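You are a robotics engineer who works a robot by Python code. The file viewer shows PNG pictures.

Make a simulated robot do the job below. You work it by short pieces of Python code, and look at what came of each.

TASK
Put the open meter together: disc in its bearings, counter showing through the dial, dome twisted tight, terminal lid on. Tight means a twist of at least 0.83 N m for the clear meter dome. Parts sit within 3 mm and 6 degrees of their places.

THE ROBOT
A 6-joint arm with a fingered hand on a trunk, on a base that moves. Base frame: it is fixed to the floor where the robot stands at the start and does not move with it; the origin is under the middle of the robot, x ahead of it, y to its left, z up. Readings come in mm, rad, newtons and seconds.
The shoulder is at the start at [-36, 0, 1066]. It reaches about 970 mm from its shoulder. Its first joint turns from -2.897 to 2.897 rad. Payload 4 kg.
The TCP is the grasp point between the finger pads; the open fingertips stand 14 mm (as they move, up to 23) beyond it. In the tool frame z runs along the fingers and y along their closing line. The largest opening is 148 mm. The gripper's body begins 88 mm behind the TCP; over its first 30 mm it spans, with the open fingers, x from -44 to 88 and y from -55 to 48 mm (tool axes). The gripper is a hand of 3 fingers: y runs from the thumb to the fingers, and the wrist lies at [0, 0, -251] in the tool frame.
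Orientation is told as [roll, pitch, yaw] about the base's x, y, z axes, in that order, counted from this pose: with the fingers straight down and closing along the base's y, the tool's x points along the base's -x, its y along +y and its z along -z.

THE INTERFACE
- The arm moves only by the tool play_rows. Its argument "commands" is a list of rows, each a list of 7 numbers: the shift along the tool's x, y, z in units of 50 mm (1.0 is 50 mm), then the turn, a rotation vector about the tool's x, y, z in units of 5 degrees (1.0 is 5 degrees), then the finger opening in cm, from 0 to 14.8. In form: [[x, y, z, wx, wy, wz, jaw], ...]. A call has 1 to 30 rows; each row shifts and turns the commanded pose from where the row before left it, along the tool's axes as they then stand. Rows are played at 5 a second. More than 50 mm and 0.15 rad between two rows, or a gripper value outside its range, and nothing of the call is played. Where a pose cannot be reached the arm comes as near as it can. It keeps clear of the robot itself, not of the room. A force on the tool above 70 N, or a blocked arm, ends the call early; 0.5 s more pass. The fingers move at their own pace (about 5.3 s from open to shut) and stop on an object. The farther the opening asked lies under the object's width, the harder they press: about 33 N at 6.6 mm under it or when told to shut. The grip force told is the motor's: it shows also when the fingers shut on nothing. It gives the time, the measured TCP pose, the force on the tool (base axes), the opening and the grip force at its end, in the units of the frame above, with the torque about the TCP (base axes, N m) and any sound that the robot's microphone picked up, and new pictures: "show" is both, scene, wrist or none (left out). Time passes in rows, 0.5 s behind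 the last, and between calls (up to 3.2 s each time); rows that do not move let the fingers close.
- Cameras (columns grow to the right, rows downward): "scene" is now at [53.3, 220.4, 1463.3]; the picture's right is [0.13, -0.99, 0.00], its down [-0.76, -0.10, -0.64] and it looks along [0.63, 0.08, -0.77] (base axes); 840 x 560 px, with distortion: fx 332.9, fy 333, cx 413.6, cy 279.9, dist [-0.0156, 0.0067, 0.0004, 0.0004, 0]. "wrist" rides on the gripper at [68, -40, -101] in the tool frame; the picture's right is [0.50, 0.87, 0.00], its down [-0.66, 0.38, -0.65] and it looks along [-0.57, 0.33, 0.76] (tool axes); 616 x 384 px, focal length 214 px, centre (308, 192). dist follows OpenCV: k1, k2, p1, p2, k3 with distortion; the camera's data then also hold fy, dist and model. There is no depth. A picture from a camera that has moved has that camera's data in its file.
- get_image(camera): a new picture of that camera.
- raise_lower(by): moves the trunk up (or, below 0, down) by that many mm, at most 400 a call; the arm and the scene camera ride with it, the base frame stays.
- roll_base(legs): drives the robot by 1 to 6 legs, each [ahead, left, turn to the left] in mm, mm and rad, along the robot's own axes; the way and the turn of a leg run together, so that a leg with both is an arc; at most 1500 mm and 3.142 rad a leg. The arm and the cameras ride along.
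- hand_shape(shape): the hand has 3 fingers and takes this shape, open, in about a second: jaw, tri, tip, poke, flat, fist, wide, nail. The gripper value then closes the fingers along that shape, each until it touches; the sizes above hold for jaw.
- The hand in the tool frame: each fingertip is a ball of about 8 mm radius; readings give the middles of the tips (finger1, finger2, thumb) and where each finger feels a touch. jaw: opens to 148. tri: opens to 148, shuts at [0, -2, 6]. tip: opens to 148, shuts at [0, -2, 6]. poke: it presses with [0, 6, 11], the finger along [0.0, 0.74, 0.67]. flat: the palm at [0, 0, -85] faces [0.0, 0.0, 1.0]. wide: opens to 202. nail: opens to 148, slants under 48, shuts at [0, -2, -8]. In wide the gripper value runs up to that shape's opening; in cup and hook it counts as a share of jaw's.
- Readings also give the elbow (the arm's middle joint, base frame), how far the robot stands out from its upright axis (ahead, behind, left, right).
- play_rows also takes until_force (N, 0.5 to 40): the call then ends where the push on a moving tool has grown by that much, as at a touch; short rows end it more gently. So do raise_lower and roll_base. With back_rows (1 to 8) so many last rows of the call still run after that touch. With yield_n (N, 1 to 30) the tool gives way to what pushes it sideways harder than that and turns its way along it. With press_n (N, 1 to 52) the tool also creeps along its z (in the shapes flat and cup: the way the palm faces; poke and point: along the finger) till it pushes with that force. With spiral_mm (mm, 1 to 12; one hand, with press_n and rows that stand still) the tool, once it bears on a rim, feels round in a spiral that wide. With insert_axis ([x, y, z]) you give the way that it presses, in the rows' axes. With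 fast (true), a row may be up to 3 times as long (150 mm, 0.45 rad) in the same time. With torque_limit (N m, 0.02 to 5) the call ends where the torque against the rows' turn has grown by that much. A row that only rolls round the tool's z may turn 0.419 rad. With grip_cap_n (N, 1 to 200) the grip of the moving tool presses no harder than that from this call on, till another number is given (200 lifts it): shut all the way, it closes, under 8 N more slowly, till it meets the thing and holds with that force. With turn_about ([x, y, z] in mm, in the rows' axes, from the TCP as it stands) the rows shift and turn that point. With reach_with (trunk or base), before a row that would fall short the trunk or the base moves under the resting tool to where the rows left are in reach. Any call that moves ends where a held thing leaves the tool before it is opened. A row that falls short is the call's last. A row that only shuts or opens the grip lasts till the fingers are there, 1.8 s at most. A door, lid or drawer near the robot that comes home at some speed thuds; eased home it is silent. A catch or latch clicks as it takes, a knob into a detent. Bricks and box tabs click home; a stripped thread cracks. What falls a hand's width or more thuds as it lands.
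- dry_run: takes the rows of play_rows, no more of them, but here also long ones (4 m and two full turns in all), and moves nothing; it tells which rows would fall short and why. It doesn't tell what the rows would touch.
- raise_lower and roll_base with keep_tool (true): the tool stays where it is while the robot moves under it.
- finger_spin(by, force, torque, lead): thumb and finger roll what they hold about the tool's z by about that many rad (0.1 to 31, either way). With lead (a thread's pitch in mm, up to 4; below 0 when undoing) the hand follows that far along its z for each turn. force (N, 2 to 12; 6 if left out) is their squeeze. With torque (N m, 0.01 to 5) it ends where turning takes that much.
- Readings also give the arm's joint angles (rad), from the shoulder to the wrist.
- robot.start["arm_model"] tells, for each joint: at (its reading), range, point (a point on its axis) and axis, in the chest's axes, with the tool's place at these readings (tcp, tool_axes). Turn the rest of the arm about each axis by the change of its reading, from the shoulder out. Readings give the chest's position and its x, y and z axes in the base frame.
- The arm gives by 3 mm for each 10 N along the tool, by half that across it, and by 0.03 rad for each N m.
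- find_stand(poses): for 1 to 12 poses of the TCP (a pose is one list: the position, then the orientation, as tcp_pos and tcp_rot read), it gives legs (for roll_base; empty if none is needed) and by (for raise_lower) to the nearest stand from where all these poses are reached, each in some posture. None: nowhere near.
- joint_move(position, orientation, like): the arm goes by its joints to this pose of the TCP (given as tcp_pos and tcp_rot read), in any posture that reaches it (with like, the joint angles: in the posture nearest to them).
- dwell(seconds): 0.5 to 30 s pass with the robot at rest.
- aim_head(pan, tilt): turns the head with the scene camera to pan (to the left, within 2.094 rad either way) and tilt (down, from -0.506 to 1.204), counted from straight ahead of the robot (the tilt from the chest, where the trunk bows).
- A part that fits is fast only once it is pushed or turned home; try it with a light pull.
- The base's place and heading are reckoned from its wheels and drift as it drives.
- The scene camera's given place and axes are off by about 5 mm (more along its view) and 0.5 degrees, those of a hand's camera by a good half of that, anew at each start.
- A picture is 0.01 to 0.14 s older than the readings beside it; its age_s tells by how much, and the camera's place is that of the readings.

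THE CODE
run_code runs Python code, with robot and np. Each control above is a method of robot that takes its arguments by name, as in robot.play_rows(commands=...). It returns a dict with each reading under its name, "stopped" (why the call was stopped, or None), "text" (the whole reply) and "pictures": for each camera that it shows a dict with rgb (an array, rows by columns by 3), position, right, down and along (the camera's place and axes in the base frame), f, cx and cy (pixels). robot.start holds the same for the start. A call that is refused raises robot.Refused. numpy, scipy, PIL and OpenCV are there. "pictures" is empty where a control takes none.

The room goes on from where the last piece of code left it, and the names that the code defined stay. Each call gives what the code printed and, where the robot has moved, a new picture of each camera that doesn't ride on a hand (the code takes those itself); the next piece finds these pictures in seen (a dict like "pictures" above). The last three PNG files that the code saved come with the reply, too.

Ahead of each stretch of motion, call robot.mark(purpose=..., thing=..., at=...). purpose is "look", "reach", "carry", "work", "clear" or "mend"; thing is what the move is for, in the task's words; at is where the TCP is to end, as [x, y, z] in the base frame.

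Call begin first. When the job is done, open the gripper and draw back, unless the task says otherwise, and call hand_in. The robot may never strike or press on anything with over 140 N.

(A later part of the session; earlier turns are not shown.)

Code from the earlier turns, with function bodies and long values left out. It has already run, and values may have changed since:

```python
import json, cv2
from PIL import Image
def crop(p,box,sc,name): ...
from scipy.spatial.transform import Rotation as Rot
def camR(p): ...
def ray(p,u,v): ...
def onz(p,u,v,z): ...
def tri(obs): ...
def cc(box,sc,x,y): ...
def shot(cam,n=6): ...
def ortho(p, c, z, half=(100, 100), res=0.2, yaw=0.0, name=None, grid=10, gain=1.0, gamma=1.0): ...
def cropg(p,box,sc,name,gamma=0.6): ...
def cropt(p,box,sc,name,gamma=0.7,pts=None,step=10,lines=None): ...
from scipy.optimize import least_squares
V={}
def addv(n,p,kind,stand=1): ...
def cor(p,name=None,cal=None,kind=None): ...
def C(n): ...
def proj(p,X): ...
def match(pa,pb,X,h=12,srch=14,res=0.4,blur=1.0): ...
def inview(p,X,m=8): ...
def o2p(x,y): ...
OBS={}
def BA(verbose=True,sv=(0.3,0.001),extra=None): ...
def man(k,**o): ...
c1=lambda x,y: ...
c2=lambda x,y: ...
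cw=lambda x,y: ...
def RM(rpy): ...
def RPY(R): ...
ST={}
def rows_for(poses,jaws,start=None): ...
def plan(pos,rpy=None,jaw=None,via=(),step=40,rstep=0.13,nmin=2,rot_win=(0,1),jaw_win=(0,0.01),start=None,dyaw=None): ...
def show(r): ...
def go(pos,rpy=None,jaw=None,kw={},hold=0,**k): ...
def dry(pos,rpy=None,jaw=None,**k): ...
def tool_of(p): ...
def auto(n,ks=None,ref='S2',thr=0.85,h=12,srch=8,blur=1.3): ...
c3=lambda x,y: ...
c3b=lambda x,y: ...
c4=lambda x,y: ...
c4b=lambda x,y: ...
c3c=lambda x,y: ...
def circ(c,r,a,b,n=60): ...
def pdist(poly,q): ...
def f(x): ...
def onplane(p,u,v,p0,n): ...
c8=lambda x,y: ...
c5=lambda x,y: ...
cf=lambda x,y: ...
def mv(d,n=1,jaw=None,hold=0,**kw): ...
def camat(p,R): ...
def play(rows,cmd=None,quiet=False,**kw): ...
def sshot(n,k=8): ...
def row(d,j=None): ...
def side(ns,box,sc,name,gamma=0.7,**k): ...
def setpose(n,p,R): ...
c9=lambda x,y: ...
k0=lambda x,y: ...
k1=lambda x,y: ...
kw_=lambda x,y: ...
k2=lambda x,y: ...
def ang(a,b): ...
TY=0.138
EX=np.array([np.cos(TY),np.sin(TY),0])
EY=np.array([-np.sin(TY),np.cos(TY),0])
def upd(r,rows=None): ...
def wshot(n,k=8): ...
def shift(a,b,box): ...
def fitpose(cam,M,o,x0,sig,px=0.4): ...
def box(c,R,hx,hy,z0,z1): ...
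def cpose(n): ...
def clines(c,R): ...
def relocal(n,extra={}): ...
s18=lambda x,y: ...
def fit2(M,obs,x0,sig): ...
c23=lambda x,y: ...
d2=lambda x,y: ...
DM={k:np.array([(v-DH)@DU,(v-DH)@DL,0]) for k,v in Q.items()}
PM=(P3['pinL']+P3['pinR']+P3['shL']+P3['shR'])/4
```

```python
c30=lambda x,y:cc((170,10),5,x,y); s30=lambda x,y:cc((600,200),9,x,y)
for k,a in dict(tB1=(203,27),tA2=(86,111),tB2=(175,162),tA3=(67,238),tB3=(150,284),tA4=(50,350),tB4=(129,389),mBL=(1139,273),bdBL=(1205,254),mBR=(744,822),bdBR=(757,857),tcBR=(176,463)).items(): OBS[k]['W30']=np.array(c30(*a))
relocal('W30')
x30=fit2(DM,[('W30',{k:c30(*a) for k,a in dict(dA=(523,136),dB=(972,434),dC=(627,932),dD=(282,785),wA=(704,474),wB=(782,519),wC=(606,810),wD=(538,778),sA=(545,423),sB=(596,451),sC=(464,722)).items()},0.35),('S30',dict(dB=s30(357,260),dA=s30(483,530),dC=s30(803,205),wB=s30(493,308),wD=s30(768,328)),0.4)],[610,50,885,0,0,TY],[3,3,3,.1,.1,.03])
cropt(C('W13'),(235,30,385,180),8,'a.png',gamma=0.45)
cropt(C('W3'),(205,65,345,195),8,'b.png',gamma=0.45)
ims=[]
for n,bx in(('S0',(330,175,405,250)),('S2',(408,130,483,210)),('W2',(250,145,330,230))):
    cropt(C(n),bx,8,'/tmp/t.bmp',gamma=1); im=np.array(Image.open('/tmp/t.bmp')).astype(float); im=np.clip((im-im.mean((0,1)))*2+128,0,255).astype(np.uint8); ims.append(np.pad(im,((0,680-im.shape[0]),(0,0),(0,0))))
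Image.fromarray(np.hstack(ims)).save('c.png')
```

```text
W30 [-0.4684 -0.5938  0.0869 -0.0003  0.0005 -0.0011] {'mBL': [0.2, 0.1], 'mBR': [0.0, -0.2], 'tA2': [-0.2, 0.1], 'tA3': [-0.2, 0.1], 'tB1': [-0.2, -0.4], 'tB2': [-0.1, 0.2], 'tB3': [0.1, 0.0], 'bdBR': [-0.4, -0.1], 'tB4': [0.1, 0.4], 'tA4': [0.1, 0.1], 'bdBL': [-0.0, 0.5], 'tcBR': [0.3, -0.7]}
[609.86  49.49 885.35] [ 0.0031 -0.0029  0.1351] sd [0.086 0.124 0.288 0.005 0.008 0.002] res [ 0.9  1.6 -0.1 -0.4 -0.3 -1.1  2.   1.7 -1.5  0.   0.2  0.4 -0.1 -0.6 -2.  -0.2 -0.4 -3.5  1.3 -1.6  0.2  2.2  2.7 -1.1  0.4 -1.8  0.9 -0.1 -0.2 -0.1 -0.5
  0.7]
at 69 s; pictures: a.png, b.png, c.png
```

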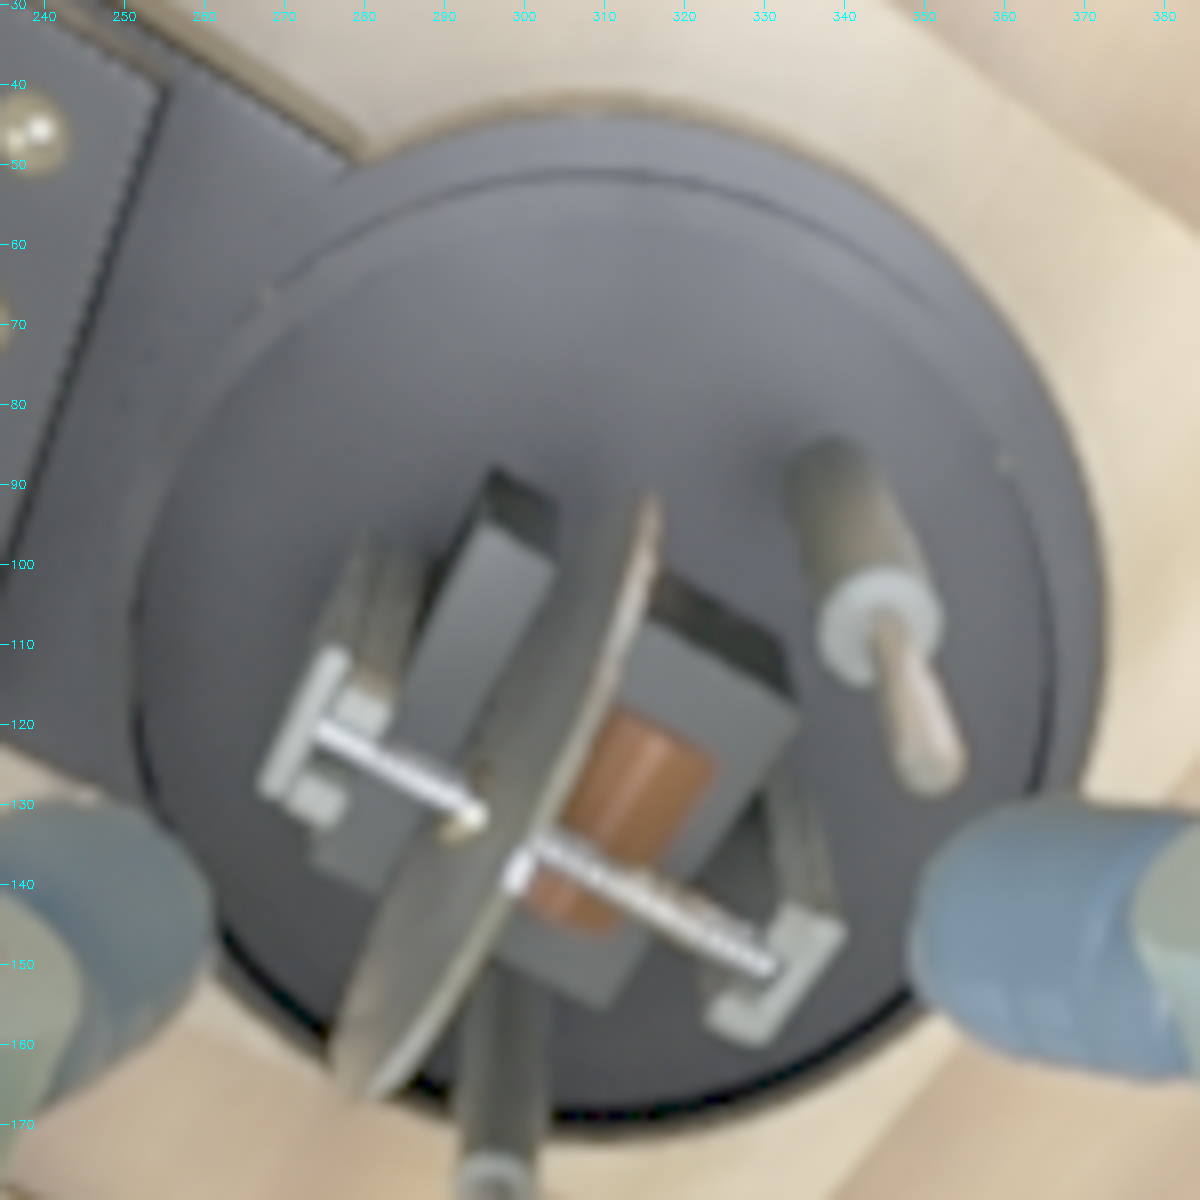

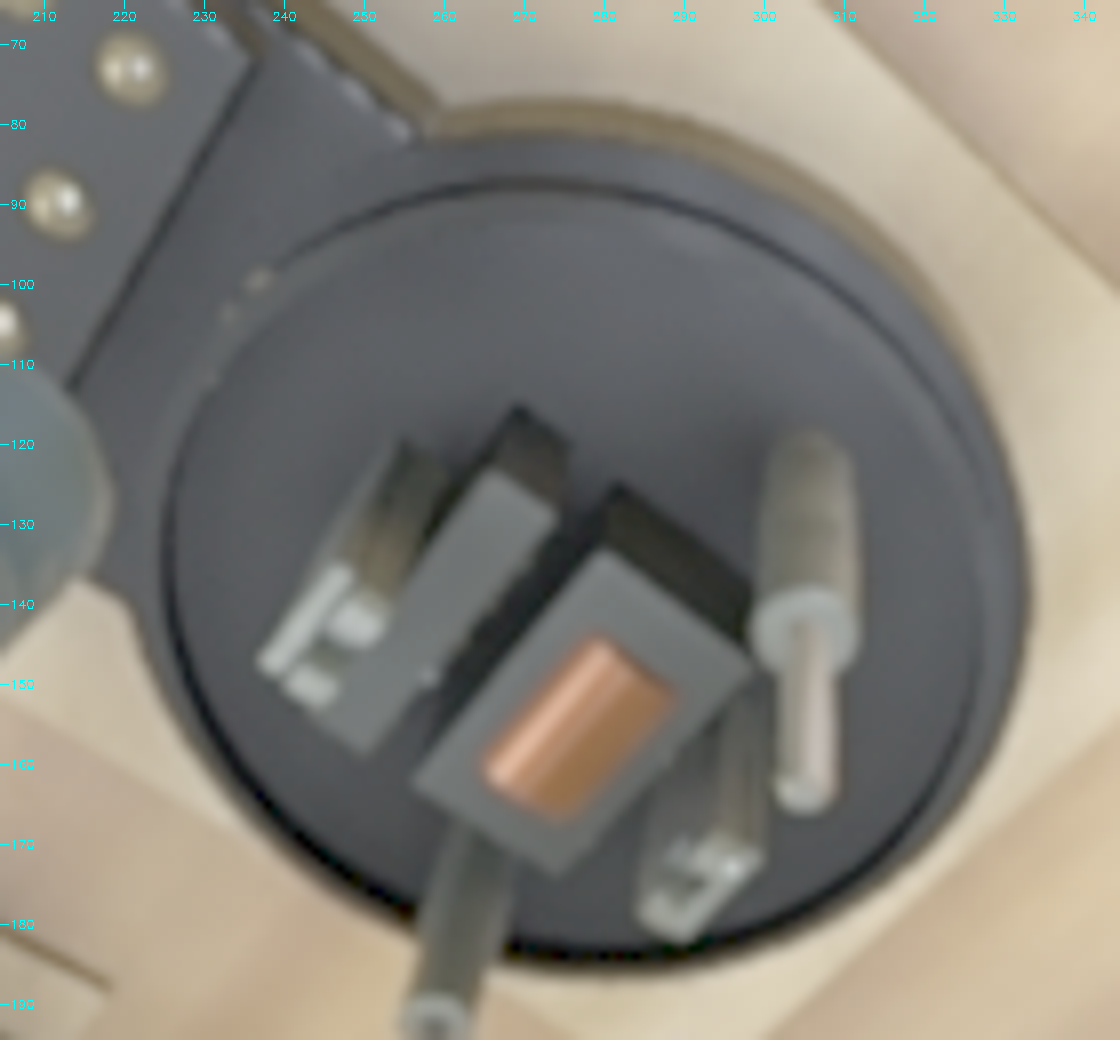

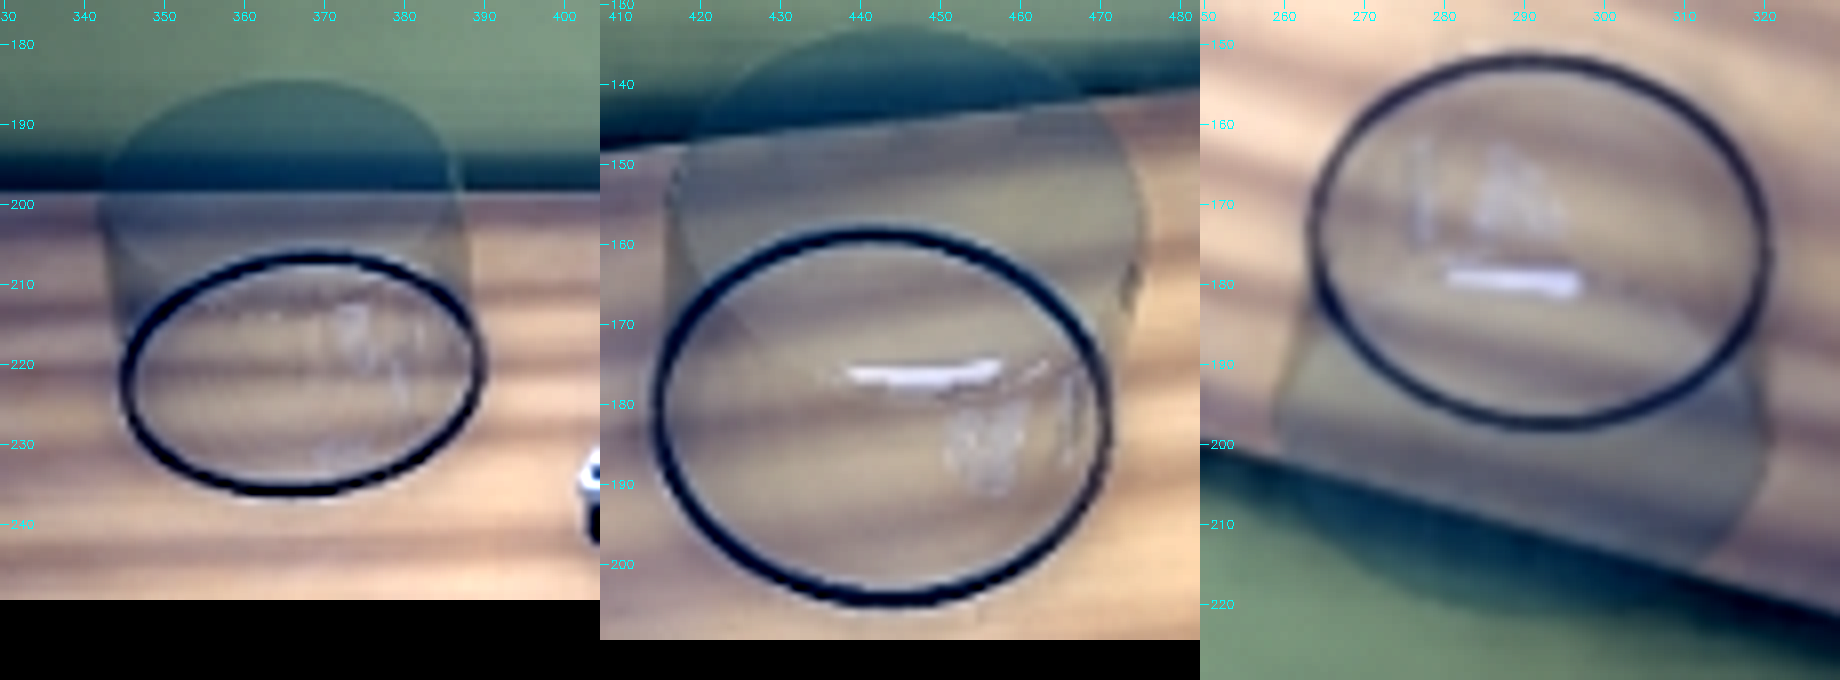

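```python
EXw=np.array([1.,0,0]);EYw=np.array([0,1.,0])
def fitc(pts,x0,sig=(50,50,50,50)):
    x0=np.array(x0,float)
    def f(x):
        L=circ(x[:3],x[3],EXw,EYw,300); return np.r_[np.concatenate([pdist(proj(C(n),L),np.array(q)) for n,q in pts.items()])/0.4,(x-x0)/sig]
    r=least_squares(f,x0); print(r.x.round(2),'sd',np.sqrt(np.diag(np.linalg.inv(r.jac.T@r.jac))).round(2),'rms',(np.sqrt((r.fun**2).mean())*.4).round(2)); return r.x
a13=lambda L:[cc((235,30),8,*a) for a in L]; a3=lambda L:[cc((205,65),8,*a) for a in L]
NECK=fitc(dict(W13=a13([(600,178),(400,218),(850,243),(610,1142),(800,1103),(900,1045),(300,1050)]),W3=a3([(540,191),(370,222),(800,272),(600,978),(800,930),(300,868)]),W4=[c4b(*a) for a in[(222,10),(290,210),(440,325),(800,300),(930,245)]],S2=[c2(*a) for a in[(450,112),(600,150),(805,390),(600,560),(292,280),(400,485)]]),[600,48,815,66])
BASEC=fitc(dict(W13=a13([(600,112),(900,198),(1060,400),(1108,620)]),W3=a3([(540,130),(800,198),(970,375),(1030,600),(135,620)]),W4=[c4b(*a) for a in[(130,20),(190,230),(330,350),(500,381)]]),[600,48,806,72])
def ring(n,c,r,R=np.eye(3),w=3.0,N=48,mask=None,thr=12):
    p=C(n); g=cv2.cvtColor(p['rgb'],cv2.COLOR_RGB2GRAY).astype(np.float32); L=proj(p,circ(c,r,R[:,0],R[:,1],N+1)); out=[]
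    for i in range(N):
        t=L[i+1]-L[i-1 if i else N-1]; nn=np.array([t[1],-t[0]])/np.linalg.norm(t); ss=np.arange(-w,w+.01,.1); Pp=(L[i]+ss[:,None]*nn).astype(np.float32)
        if Pp.min()<1 or Pp[:,0].max()>g.shape[1]-2 or Pp[:,1].max()>g.shape[0]-2: continue
        v=cv2.remap(g,Pp[None,:,0],Pp[None,:,1],cv2.INTER_CUBIC)[0]; j=v.argmin()
        if 3<j<len(ss)-4 and min(v[:j].max(),v[j:].max())-v[j]>thr:
            lv=(min(v[:j].max(),v[j:].max())+v[j])/2; ww=np.clip(lv-v,0,None); q=(Pp*ww[:,None]).sum(0)/ww.sum()
            if mask is None or mask(q): out.append(q)
    return out
d0=lambda L:[cc((330,175),8,*a) for a in L]; dS=lambda L:[cc((408,130),8,a[0]-600,a[1]) for a in L]; dW=lambda L:[cc((250,145),8,a[0]-1200,a[1]) for a in L]
x=fitc(dict(S0=d0([(126,380),(310,258),(480,365),(290,491)]),S2=dS([(660,410),(875,235),(1105,420),(895,600)]),W2=dW([(1312,240),(1530,61),(1766,250),(1545,424)])),[826,462,781,69])
RING=fitc({n:ring(n,x[:3],x[3]) for n in('S0','S1','S2','W2','W14','W0')},x)
TOP=fitc(dict(S0=d0([(98,205),(290,80),(462,200),(160,115),(410,115),(170,282)]),S2=dS([(668,195),(900,27),(1146,215),(1080,90),(730,95),(760,345)]),W2=dW([(1274,410),(1770,440),(1560,618),(1400,572)])),[*RING[:2],880,69],sig=(.1,.1,50,50))
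print(((NECK[:3]-PM)@EX,(NECK[:3]-PM)@EY), [np.linalg.norm((x30[:3]+Rot.from_euler('xyz',x30[3:]).apply(DM[k])-NECK[:3])[:2]).round(1) for k in('dA','dB','dC','dD')])
print('wall',onz(C('S2'),303,158,779.4),onz(C('S2'),665,123,779.4))
```

```text
[600.71  48.09 815.47  64.63] sd [0.21 0.12 0.29 0.08] rms 0.47
[600.64  47.98 807.09  69.73] sd [0.25 0.11 0.53 0.1 ] rms 0.61
[816.66 462.66 779.67  67.45] sd [1.47 0.5  1.76 0.4 ] rms 0.12
[816.32 462.91 780.05  67.3 ] sd [0.14 0.1  0.12 0.07] rms 0.13
[816.32 462.87 864.91  64.11] sd [0.1  0.1  0.5  0.31] rms 0.54
(np.float64(-9.42888734010602), np.float64(0.022812491410564233)) [np.float64(59.3), np.float64(58.5), np.float64(58.7), np.float64(59.1)]
wall [886.14969317 809.23860531 779.4       ] [1009.25995291 -130.75619909  779.4       ]
at 69 s; pictures: none, as the robot has not moved
```

```python
Gm=np.r_[RING[:2],857.]
robot.mark(purpose='reach',thing='dome',at=Gm.round().tolist())
r=robot.hand_shape(shape='tri'); ST['jaw']=14.8
YM=0.52
dry(Gm+[0,0,42],[0,0,YM],14.8,via=[[660,150,955],[800,430,930]],dyaw=YM-RPY(ST['R'])[2],rstep=0.145)
go(Gm+[0,0,42],[0,0,YM],14.8,via=[[660,150,955],[800,430,930]],dyaw=YM-RPY(ST['R'])[2],rstep=0.145)
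wshot('W31'); sshot('S31')
LS=[circ(TOP[:3],TOP[3],EXw,EYw),circ(RING[:3],RING[3],EXw,EYw)]
cropt(C('W31'),(130,0,490,280),4,'a.png',gamma=1,step=20,pts=np.vstack(LS)[::3])
cropt(C('S31'),(380,90,520,220),8,'b.png',gamma=1,pts=np.vstack(LS)[::3])
```

```text
17 every row is in reach
fingertips at the last pose, as now bent (base frame): [[734.0, 464.0, 892.0], [857.0, 535.0, 892.0], [857.0, 393.0, 892.0]]
17 rows
meas [815.4 463.9 898.5] [-0.001  -0.0006  0.5247] cmd [816.3 462.9 899. ] [0.   0.   0.52] err [-0.9  1.  -0.5]
time_s: 73.3 | tcp_pos: [815.3, 464.7, 899.7] | tcp_rot: [0.0, 0.0, 0.524] | ft_force: [1.2, 0.3, 0.2] | torque: [0.0, 0.03, 0.03] | finger_gap: 147.9 | finger_force: 0.0 | fingertips: [[71.2, 41.1, 6.3], [-70.8, 40.8, 6.0], [0.4, -82.0, 5.6]] | joint angles: [-0.239, 0.634, 0.0, 1.328, -0.047, 1.012, -1.838] | joints allow a turn about the tool's z of: [4.712, -1.047] | trunk travel left (down, up): [-218.0, 98.0] | chest position: [193.9, 326.0, 1072.4] | stopped: None
at 73 s; pictures: scene, a.png, b.png
```

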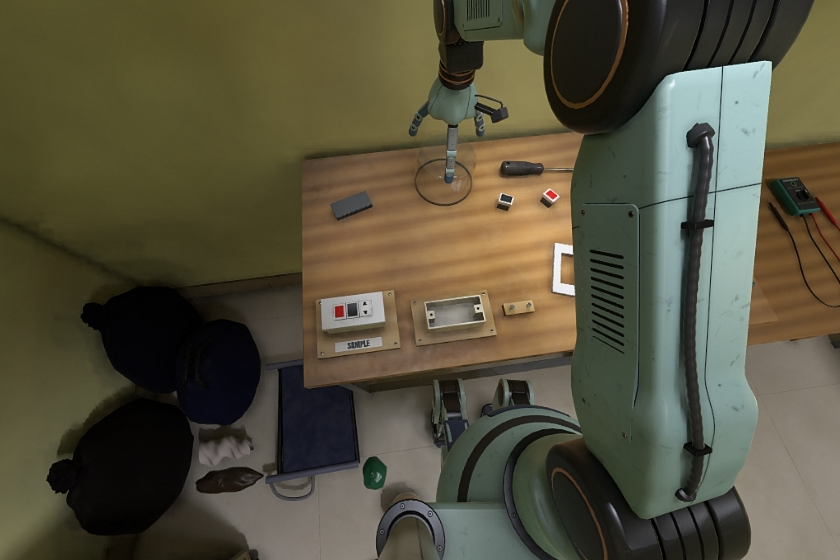

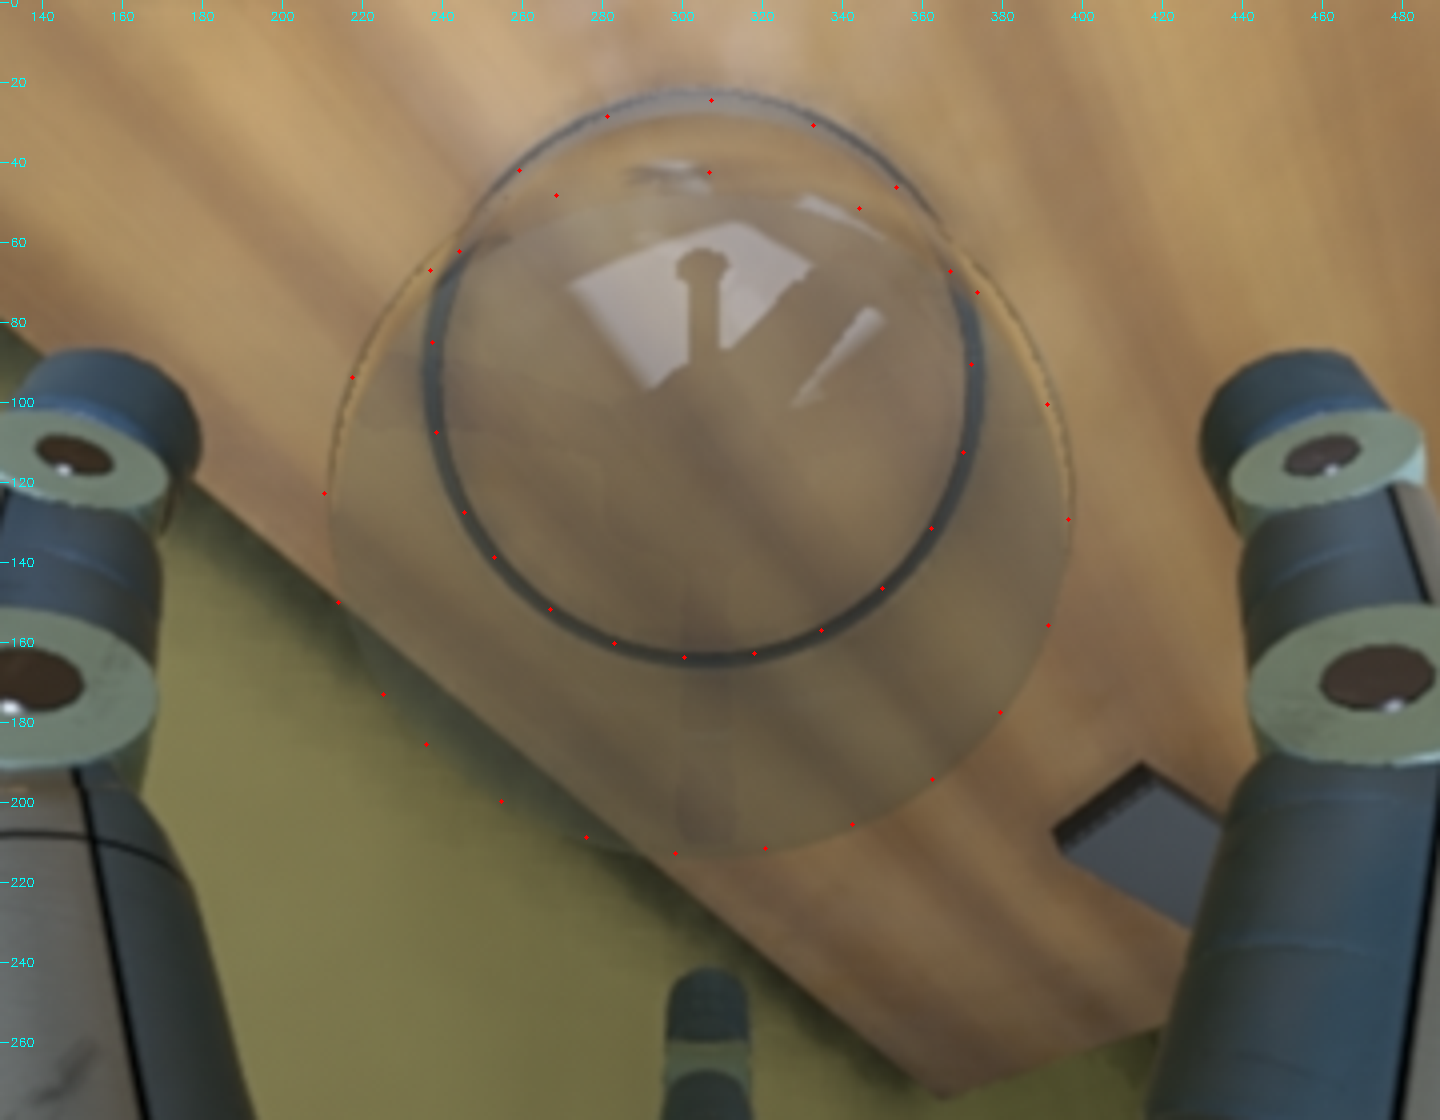

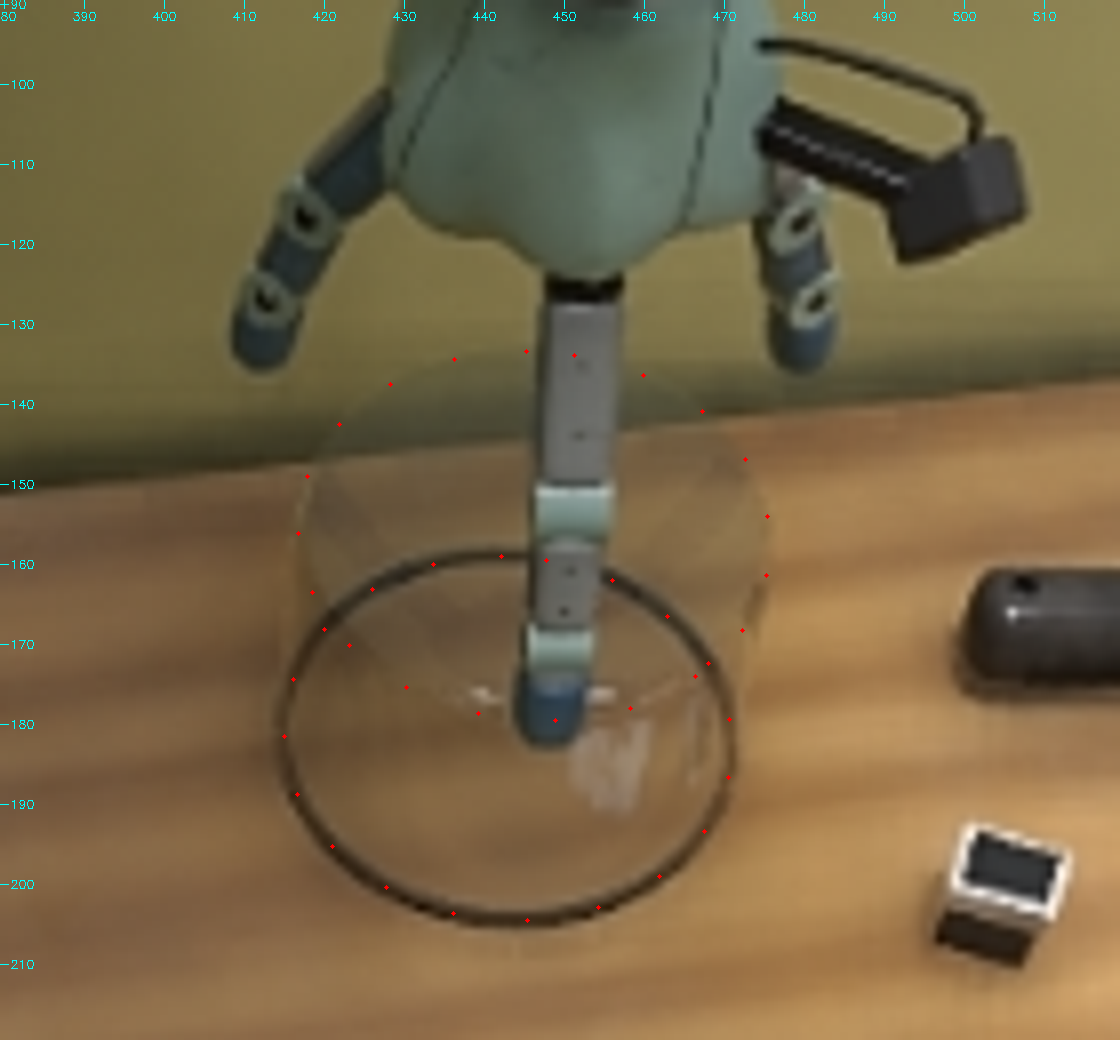

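```python
x31=fitc({'W31':ring('W31',RING[:3],RING[3],w=5,mask=lambda q:q[1]>75)},RING,sig=(5,5,.3,1))
Gm=np.r_[x31[:2],854.]
rows,_=plan(Gm,[0,0,YM],14.8,step=12)
r=play(rows,until_force=4)
if not r['stopped']:
    r=play([[0,0,0,0,0,0,11.5]]*3,grip_cap_n=25)
wshot('W32')
cropt(C('W32'),(130,0,490,280),4,'a.png',gamma=1,step=20,pts=np.vstack(LS)[::3])
```

```text
[816.   463.52 780.05  67.38] sd [0.14 0.19 0.3  0.13] rms 0.07
meas [816.1 462.  854.2] [ 0.0002 -0.0014  0.5231] cmd [816.  463.5 854. ] [0.   0.   0.52] err [ 0.1 -1.5  0.2]
time_s: 75.7 | tcp_pos: [816.0, 462.0, 854.0] | tcp_rot: [0.0, -0.002, 0.523] | ft_force: [0.0, -0.6, 0.0] | torque: [-0.01, 0.06, -0.01] | finger_gap: 147.9 | finger_force: 0.0 | fingertips: [[71.2, 41.1, 6.3], [-70.8, 40.8, 6.0], [0.4, -82.0, 5.6]] | joint angles: [-0.232, 0.696, 0.0, 1.347, -0.049, 0.93, -1.838] | joints allow a turn about the tool's z of: [4.712, -1.047] | trunk travel left (down, up): [-218.0, 98.0] | chest position: [193.9, 326.0, 1072.4] | stopped: None
meas [816.3 462.  854.5] [-0.0019 -0.0031  0.5235] cmd [816.1 462.8 854.1] [0.   0.   0.52] err [ 0.3 -0.7  0.4]
time_s: 77.0 | tcp_pos: [816.2, 462.1, 854.4] | tcp_rot: [-0.002, -0.004, 0.523] | ft_force: [0.1, -0.4, 0.5] | mean force: [-0.14, 0.48, 0.13] | torque: [-0.03, -0.09, 0.03] | finger_gap: 131.0 | finger_force: 24.9 | fingertips: [[61.6, 36.4, 6.3], [-61.7, 34.6, 7.9], [0.5, -70.9, 7.4]] | touch: [[58.7, 33.5, 7.5], [-56.6, 32.8, 7.4], [-0.3, -65.6, 5.8]] | joint angles: [-0.234, 0.695, 0.0, 1.349, -0.051, 0.929, -1.836] | joints allow a turn about the tool's z of: [4.712, -1.047] | trunk travel left (down, up): [-218.0, 98.0] | chest position: [193.9, 326.0, 1072.4] | stopped: None
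at 77 s; pictures: scene, a.png
```

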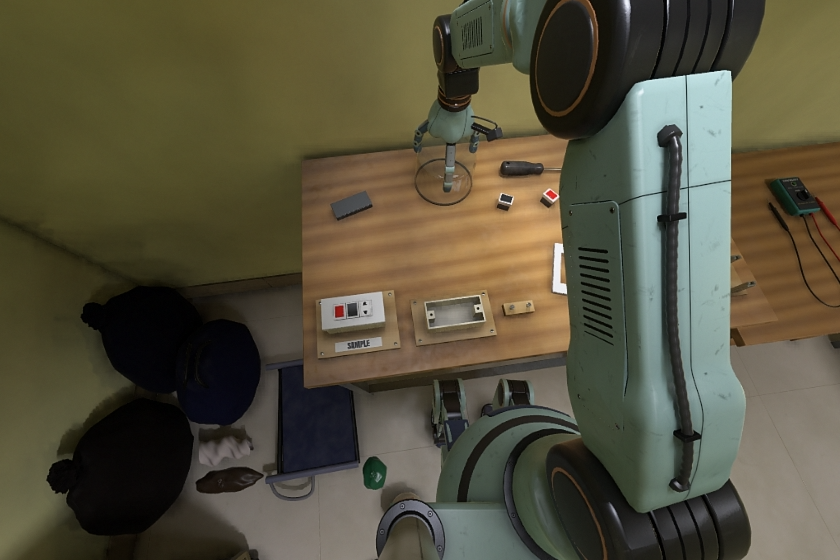

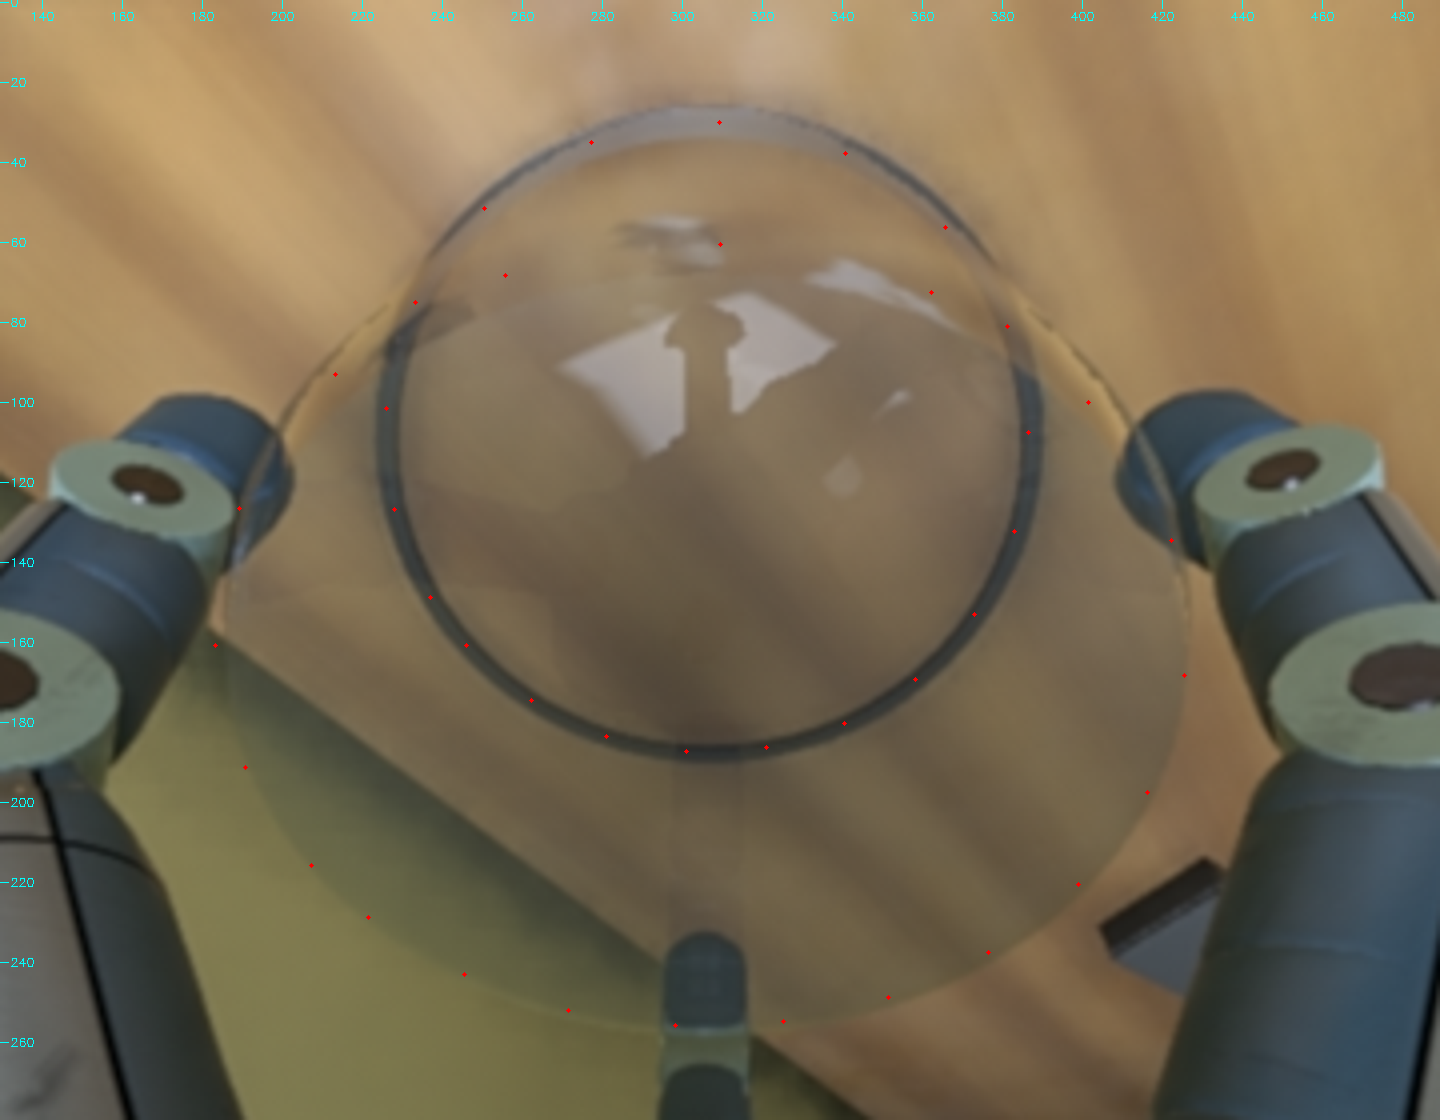

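```python
p_,R_=tool_of(V['W32'])
x32=fitc({'W32':ring('W32',RING[:3],RING[3],w=6,mask=lambda q:q[1]>95)},RING,sig=(5,5,.3,1)); print(R_.T@(x32[:3]-p_))
robot.mark(purpose='carry',thing='dome',at=[601,48,886])
Tm=np.r_[NECK[:2],978.]
go(Tm,[0,0,YM],11.5,via=[[814,460,905],[770,380,975],[660,160,1000],[605,56,992]],step=34)
wshot('W33'); sshot('S33')
p3,R3=tool_of(V['W33']); rin=R_.T@(x32[:3]-p_)
LS=[circ(p3+R3@rin,RING[3],R3[:,0],R3[:,1]),circ(NECK[:3],NECK[3],EXw,EYw)]
cropt(C('W33'),(190,0,430,220),5.5,'a.png',gamma=.7,step=20,pts=np.vstack(LS)[::3])
cropt(C('S33'),(590,170,750,320),8,'b.png',gamma=.7,pts=np.vstack(LS)[::3])
```

```text
[815.8  463.11 780.05  67.23] sd [0.13 0.19 0.3  0.14] rms 0.11
[ 0.22984647  0.83214267 74.19302746]
19 rows
meas [601.3  48.4 979.2] [ 0.0015 -0.0024  0.5234] cmd [600.7  48.1 978. ] [0.   0.   0.52] err [0.6 0.3 1.2]
time_s: 81.3 | tcp_pos: [601.0, 47.9, 979.3] | tcp_rot: [0.002, -0.002, 0.523] | ft_force: [0.0, -0.5, -0.9] | torque: [0.02, 0.0, 0.0] | finger_gap: 131.0 | finger_force: 25.3 | fingertips: [[63.2, 35.6, 6.9], [-60.3, 36.0, 7.7], [0.5, -70.9, 7.4]] | touch: [[58.9, 32.7, 7.5], [-57.2, 33.9, 6.9], [0.3, -65.8, 5.2]] | joint angles: [0.677, 0.227, 0.0, 1.84, 0.136, 0.944, -2.845] | joints allow a turn about the tool's z of: [5.76, -0.175] | trunk travel left (down, up): [-218.0, 98.0] | chest position: [193.9, 325.9, 1072.4] | stopped: None
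at 81 s; pictures: scene, a.png, b.png
```

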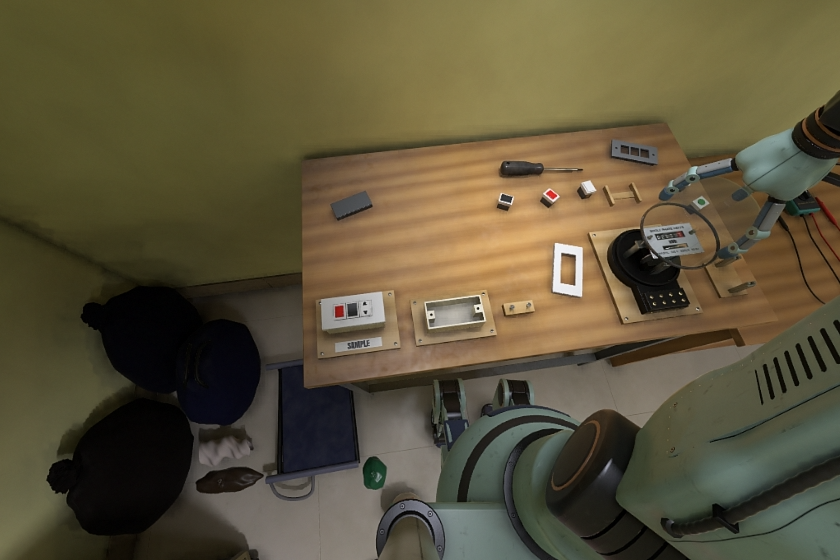

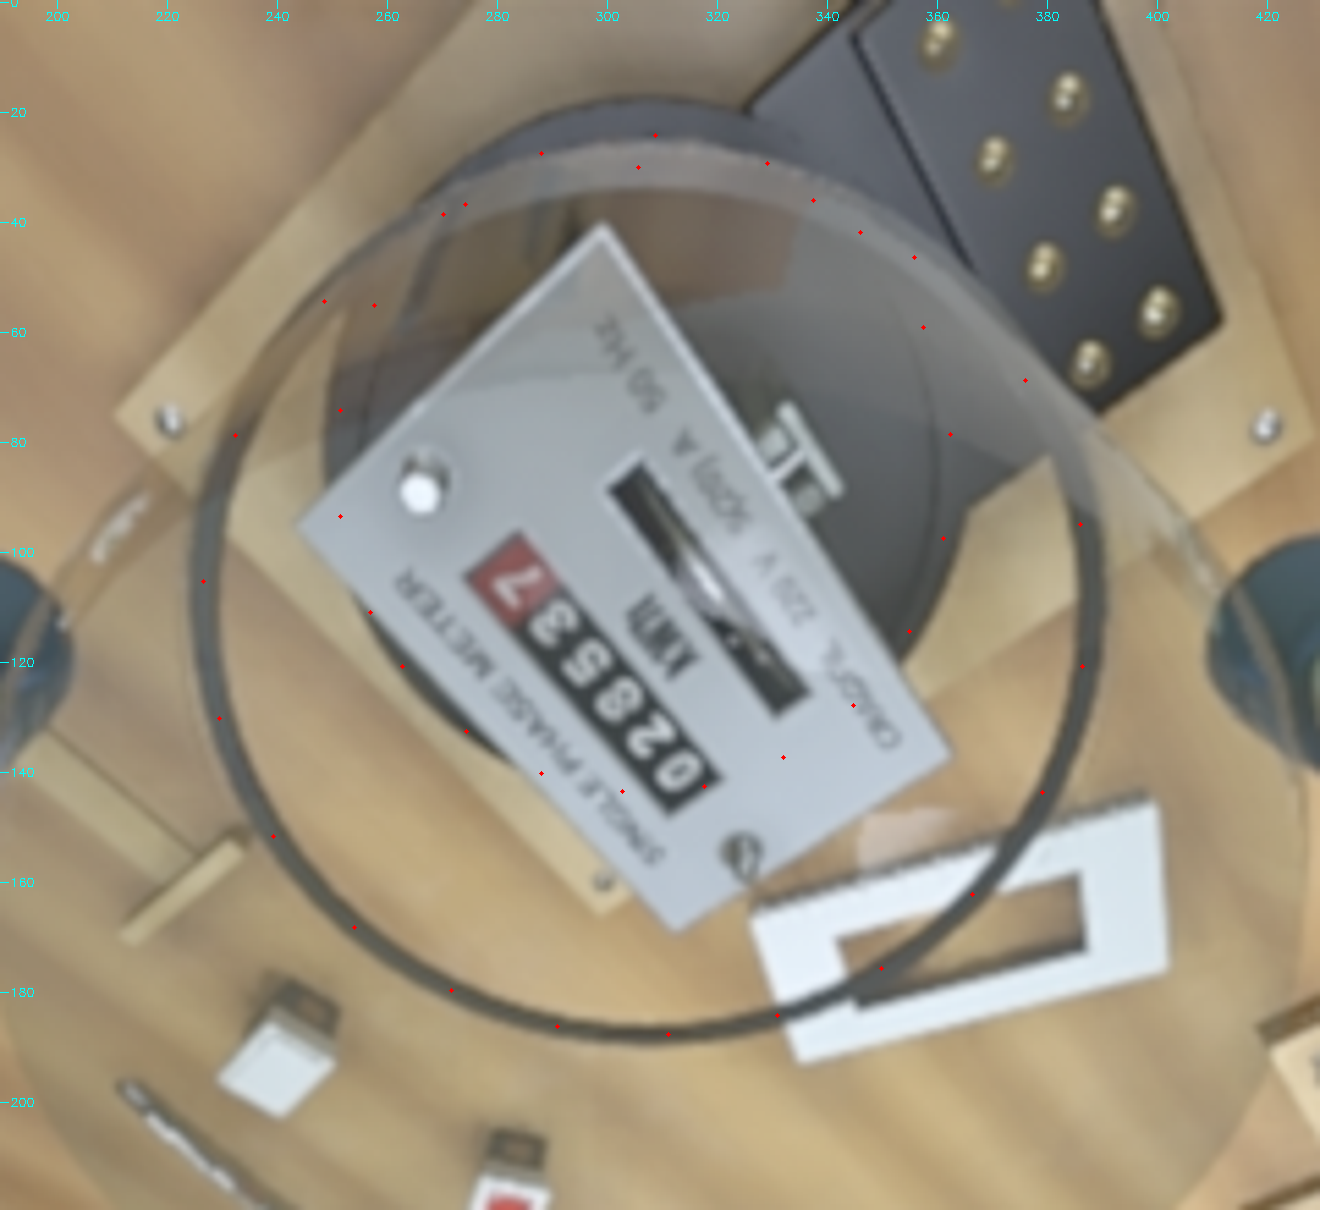

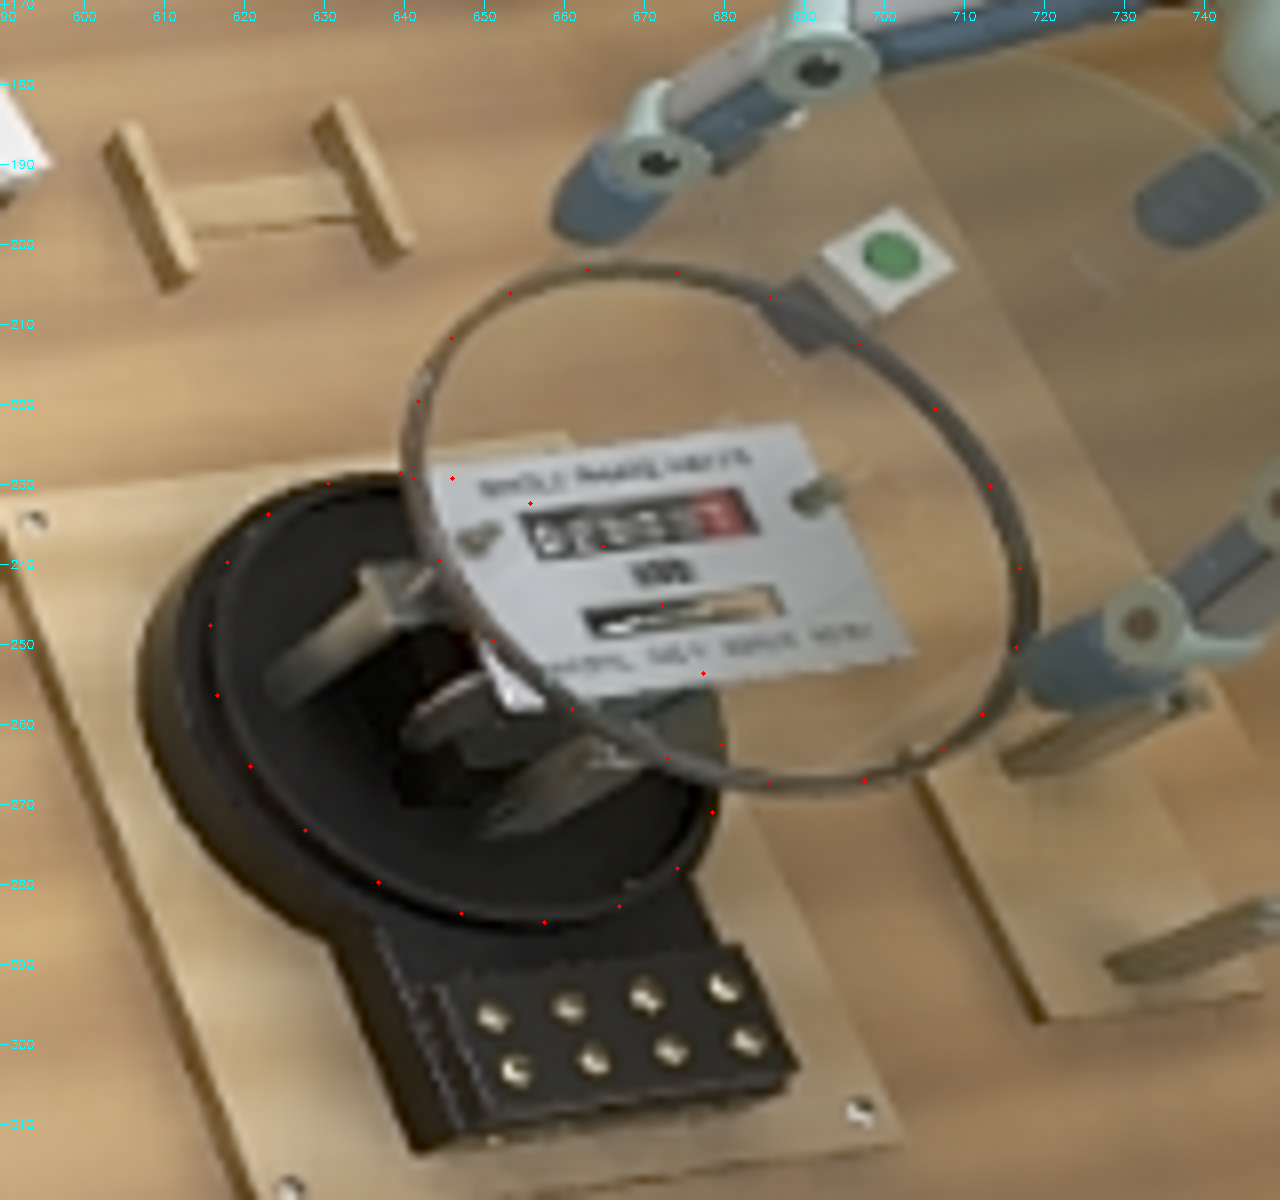

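```python
c33=lambda x,y:cc((190,0),5.5,x,y)
for k,a in dict(tB4=(939,45),tB3=(994,159),tB2=(1044,267),tB1=(1089,365),tA3=(1069,98),tA2=(1116,211),tA1=(1158,312),mBR=(169,421),bdBR=(113,415),mBL=(603,880),tcFL=(1225,320),tcBR=(856,38),pinR=(420,494)).items(): OBS[k]['W33']=np.array(c33(*a))
relocal('W33')
x33=fitc({'W33':ring('W33',p3+R3@rin,RING[3],w=6,mask=lambda q:q[1]>100 and not(q[0]>325 and q[1]>145))},[*(p3+R3@rin),67.25],sig=(5,5,1,.2))
x33b=fitc({'W33':ring('W33',p3+R3@rin,RING[3],w=6,mask=lambda q:q[1]>100 and not(q[0]>325 and q[1]>145)),'S33':ring('S33',p3+R3@rin,RING[3],w=4,mask=lambda q:(q[1]<215 and q[0]<682)or(q[0]>700 and q[1]<245) or (683<q[0]<700 and q[1]>260))},[*(p3+R3@rin),67.25],sig=(5,5,1,.2))
dxy=NECK[:2]-(x33[:2]+x33b[:2])/2; print(dxy)
assert np.abs(dxy).max()<3
r=play([row([dxy[0]/2,dxy[1]/2,-4]),row([dxy[0]/2,dxy[1]/2,-8])]+[row([0,0,-10])]*6+[row([0,0,-7]),row([0,0,-4])],until_force=3)
wshot('W34'); sshot('S34')
p3,R3=tool_of(V['W34'])
LS=[circ(p3+R3@rin,RING[3],R3[:,0],R3[:,1])]
cropt(C('W34'),(170,0,470,220),5,'a.png',gamma=.6,step=20,pts=np.vstack(LS)[::3])
cropt(C('S34'),(590,170,750,320),8,'b.png',gamma=.6,pts=np.vstack(LS)[::3])
```

```text
W33 [ 0.1693 -0.6409 -0.6852 -0.0014 -0.0003 -0.0005] {'mBL': [0.1, 0.0], 'mBR': [0.3, 0.0], 'pinR': [0.2, 0.3], 'tA1': [0.2, -0.2], 'tA2': [0.0, -0.3], 'tA3': [-0.2, -0.4], 'tB1': [0.2, -0.3], 'tB2': [0.0, -0.3], 'tB3': [-0.1, -0.2], 'bdBR': [-0.3, -0.4], 'tB4': [-0.2, -0.8], 'tcBR': [0.6, 0.9], 'tcFL': [-1.1, 1.2]}
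[600.43  48.21 904.9   67.24] sd [0.19 0.3  0.51 0.18] rms 0.08
[600.62  48.5  904.54  67.3 ] sd [0.11 0.15 0.22 0.11] rms 0.27
[ 0.17924637 -0.26568456]
meas [602.1  48.5 894.9] [ 0.0012 -0.0013  0.523 ] cmd [601.5  48.2 896.2] [0.   0.   0.52] err [ 0.6  0.4 -1.3]
time_s: 85.0 | tcp_pos: [602.1, 49.1, 895.0] | tcp_rot: [0.002, -0.002, 0.523] | ft_force: [-0.3, -0.1, -0.9] | torque: [0.01, 0.0, 0.02] | finger_gap: 131.0 | finger_force: 25.1 | fingertips: [[61.1, 36.0, 6.8], [-61.3, 34.4, 7.1], [0.5, -70.9, 7.4]] | touch: [[57.8, 33.3, 7.2], [-56.9, 33.4, 7.4], [0.8, -66.1, 4.5]] | joint angles: [0.656, 0.356, 0.0, 1.916, 0.159, 0.738, -2.864] | joints allow a turn about the tool's z of: [5.76, -0.175] | trunk travel left (down, up): [-218.0, 98.0] | chest position: [194.1, 325.8, 1072.4] | stopped: None
at 85 s; pictures: scene, a.png, b.png
```

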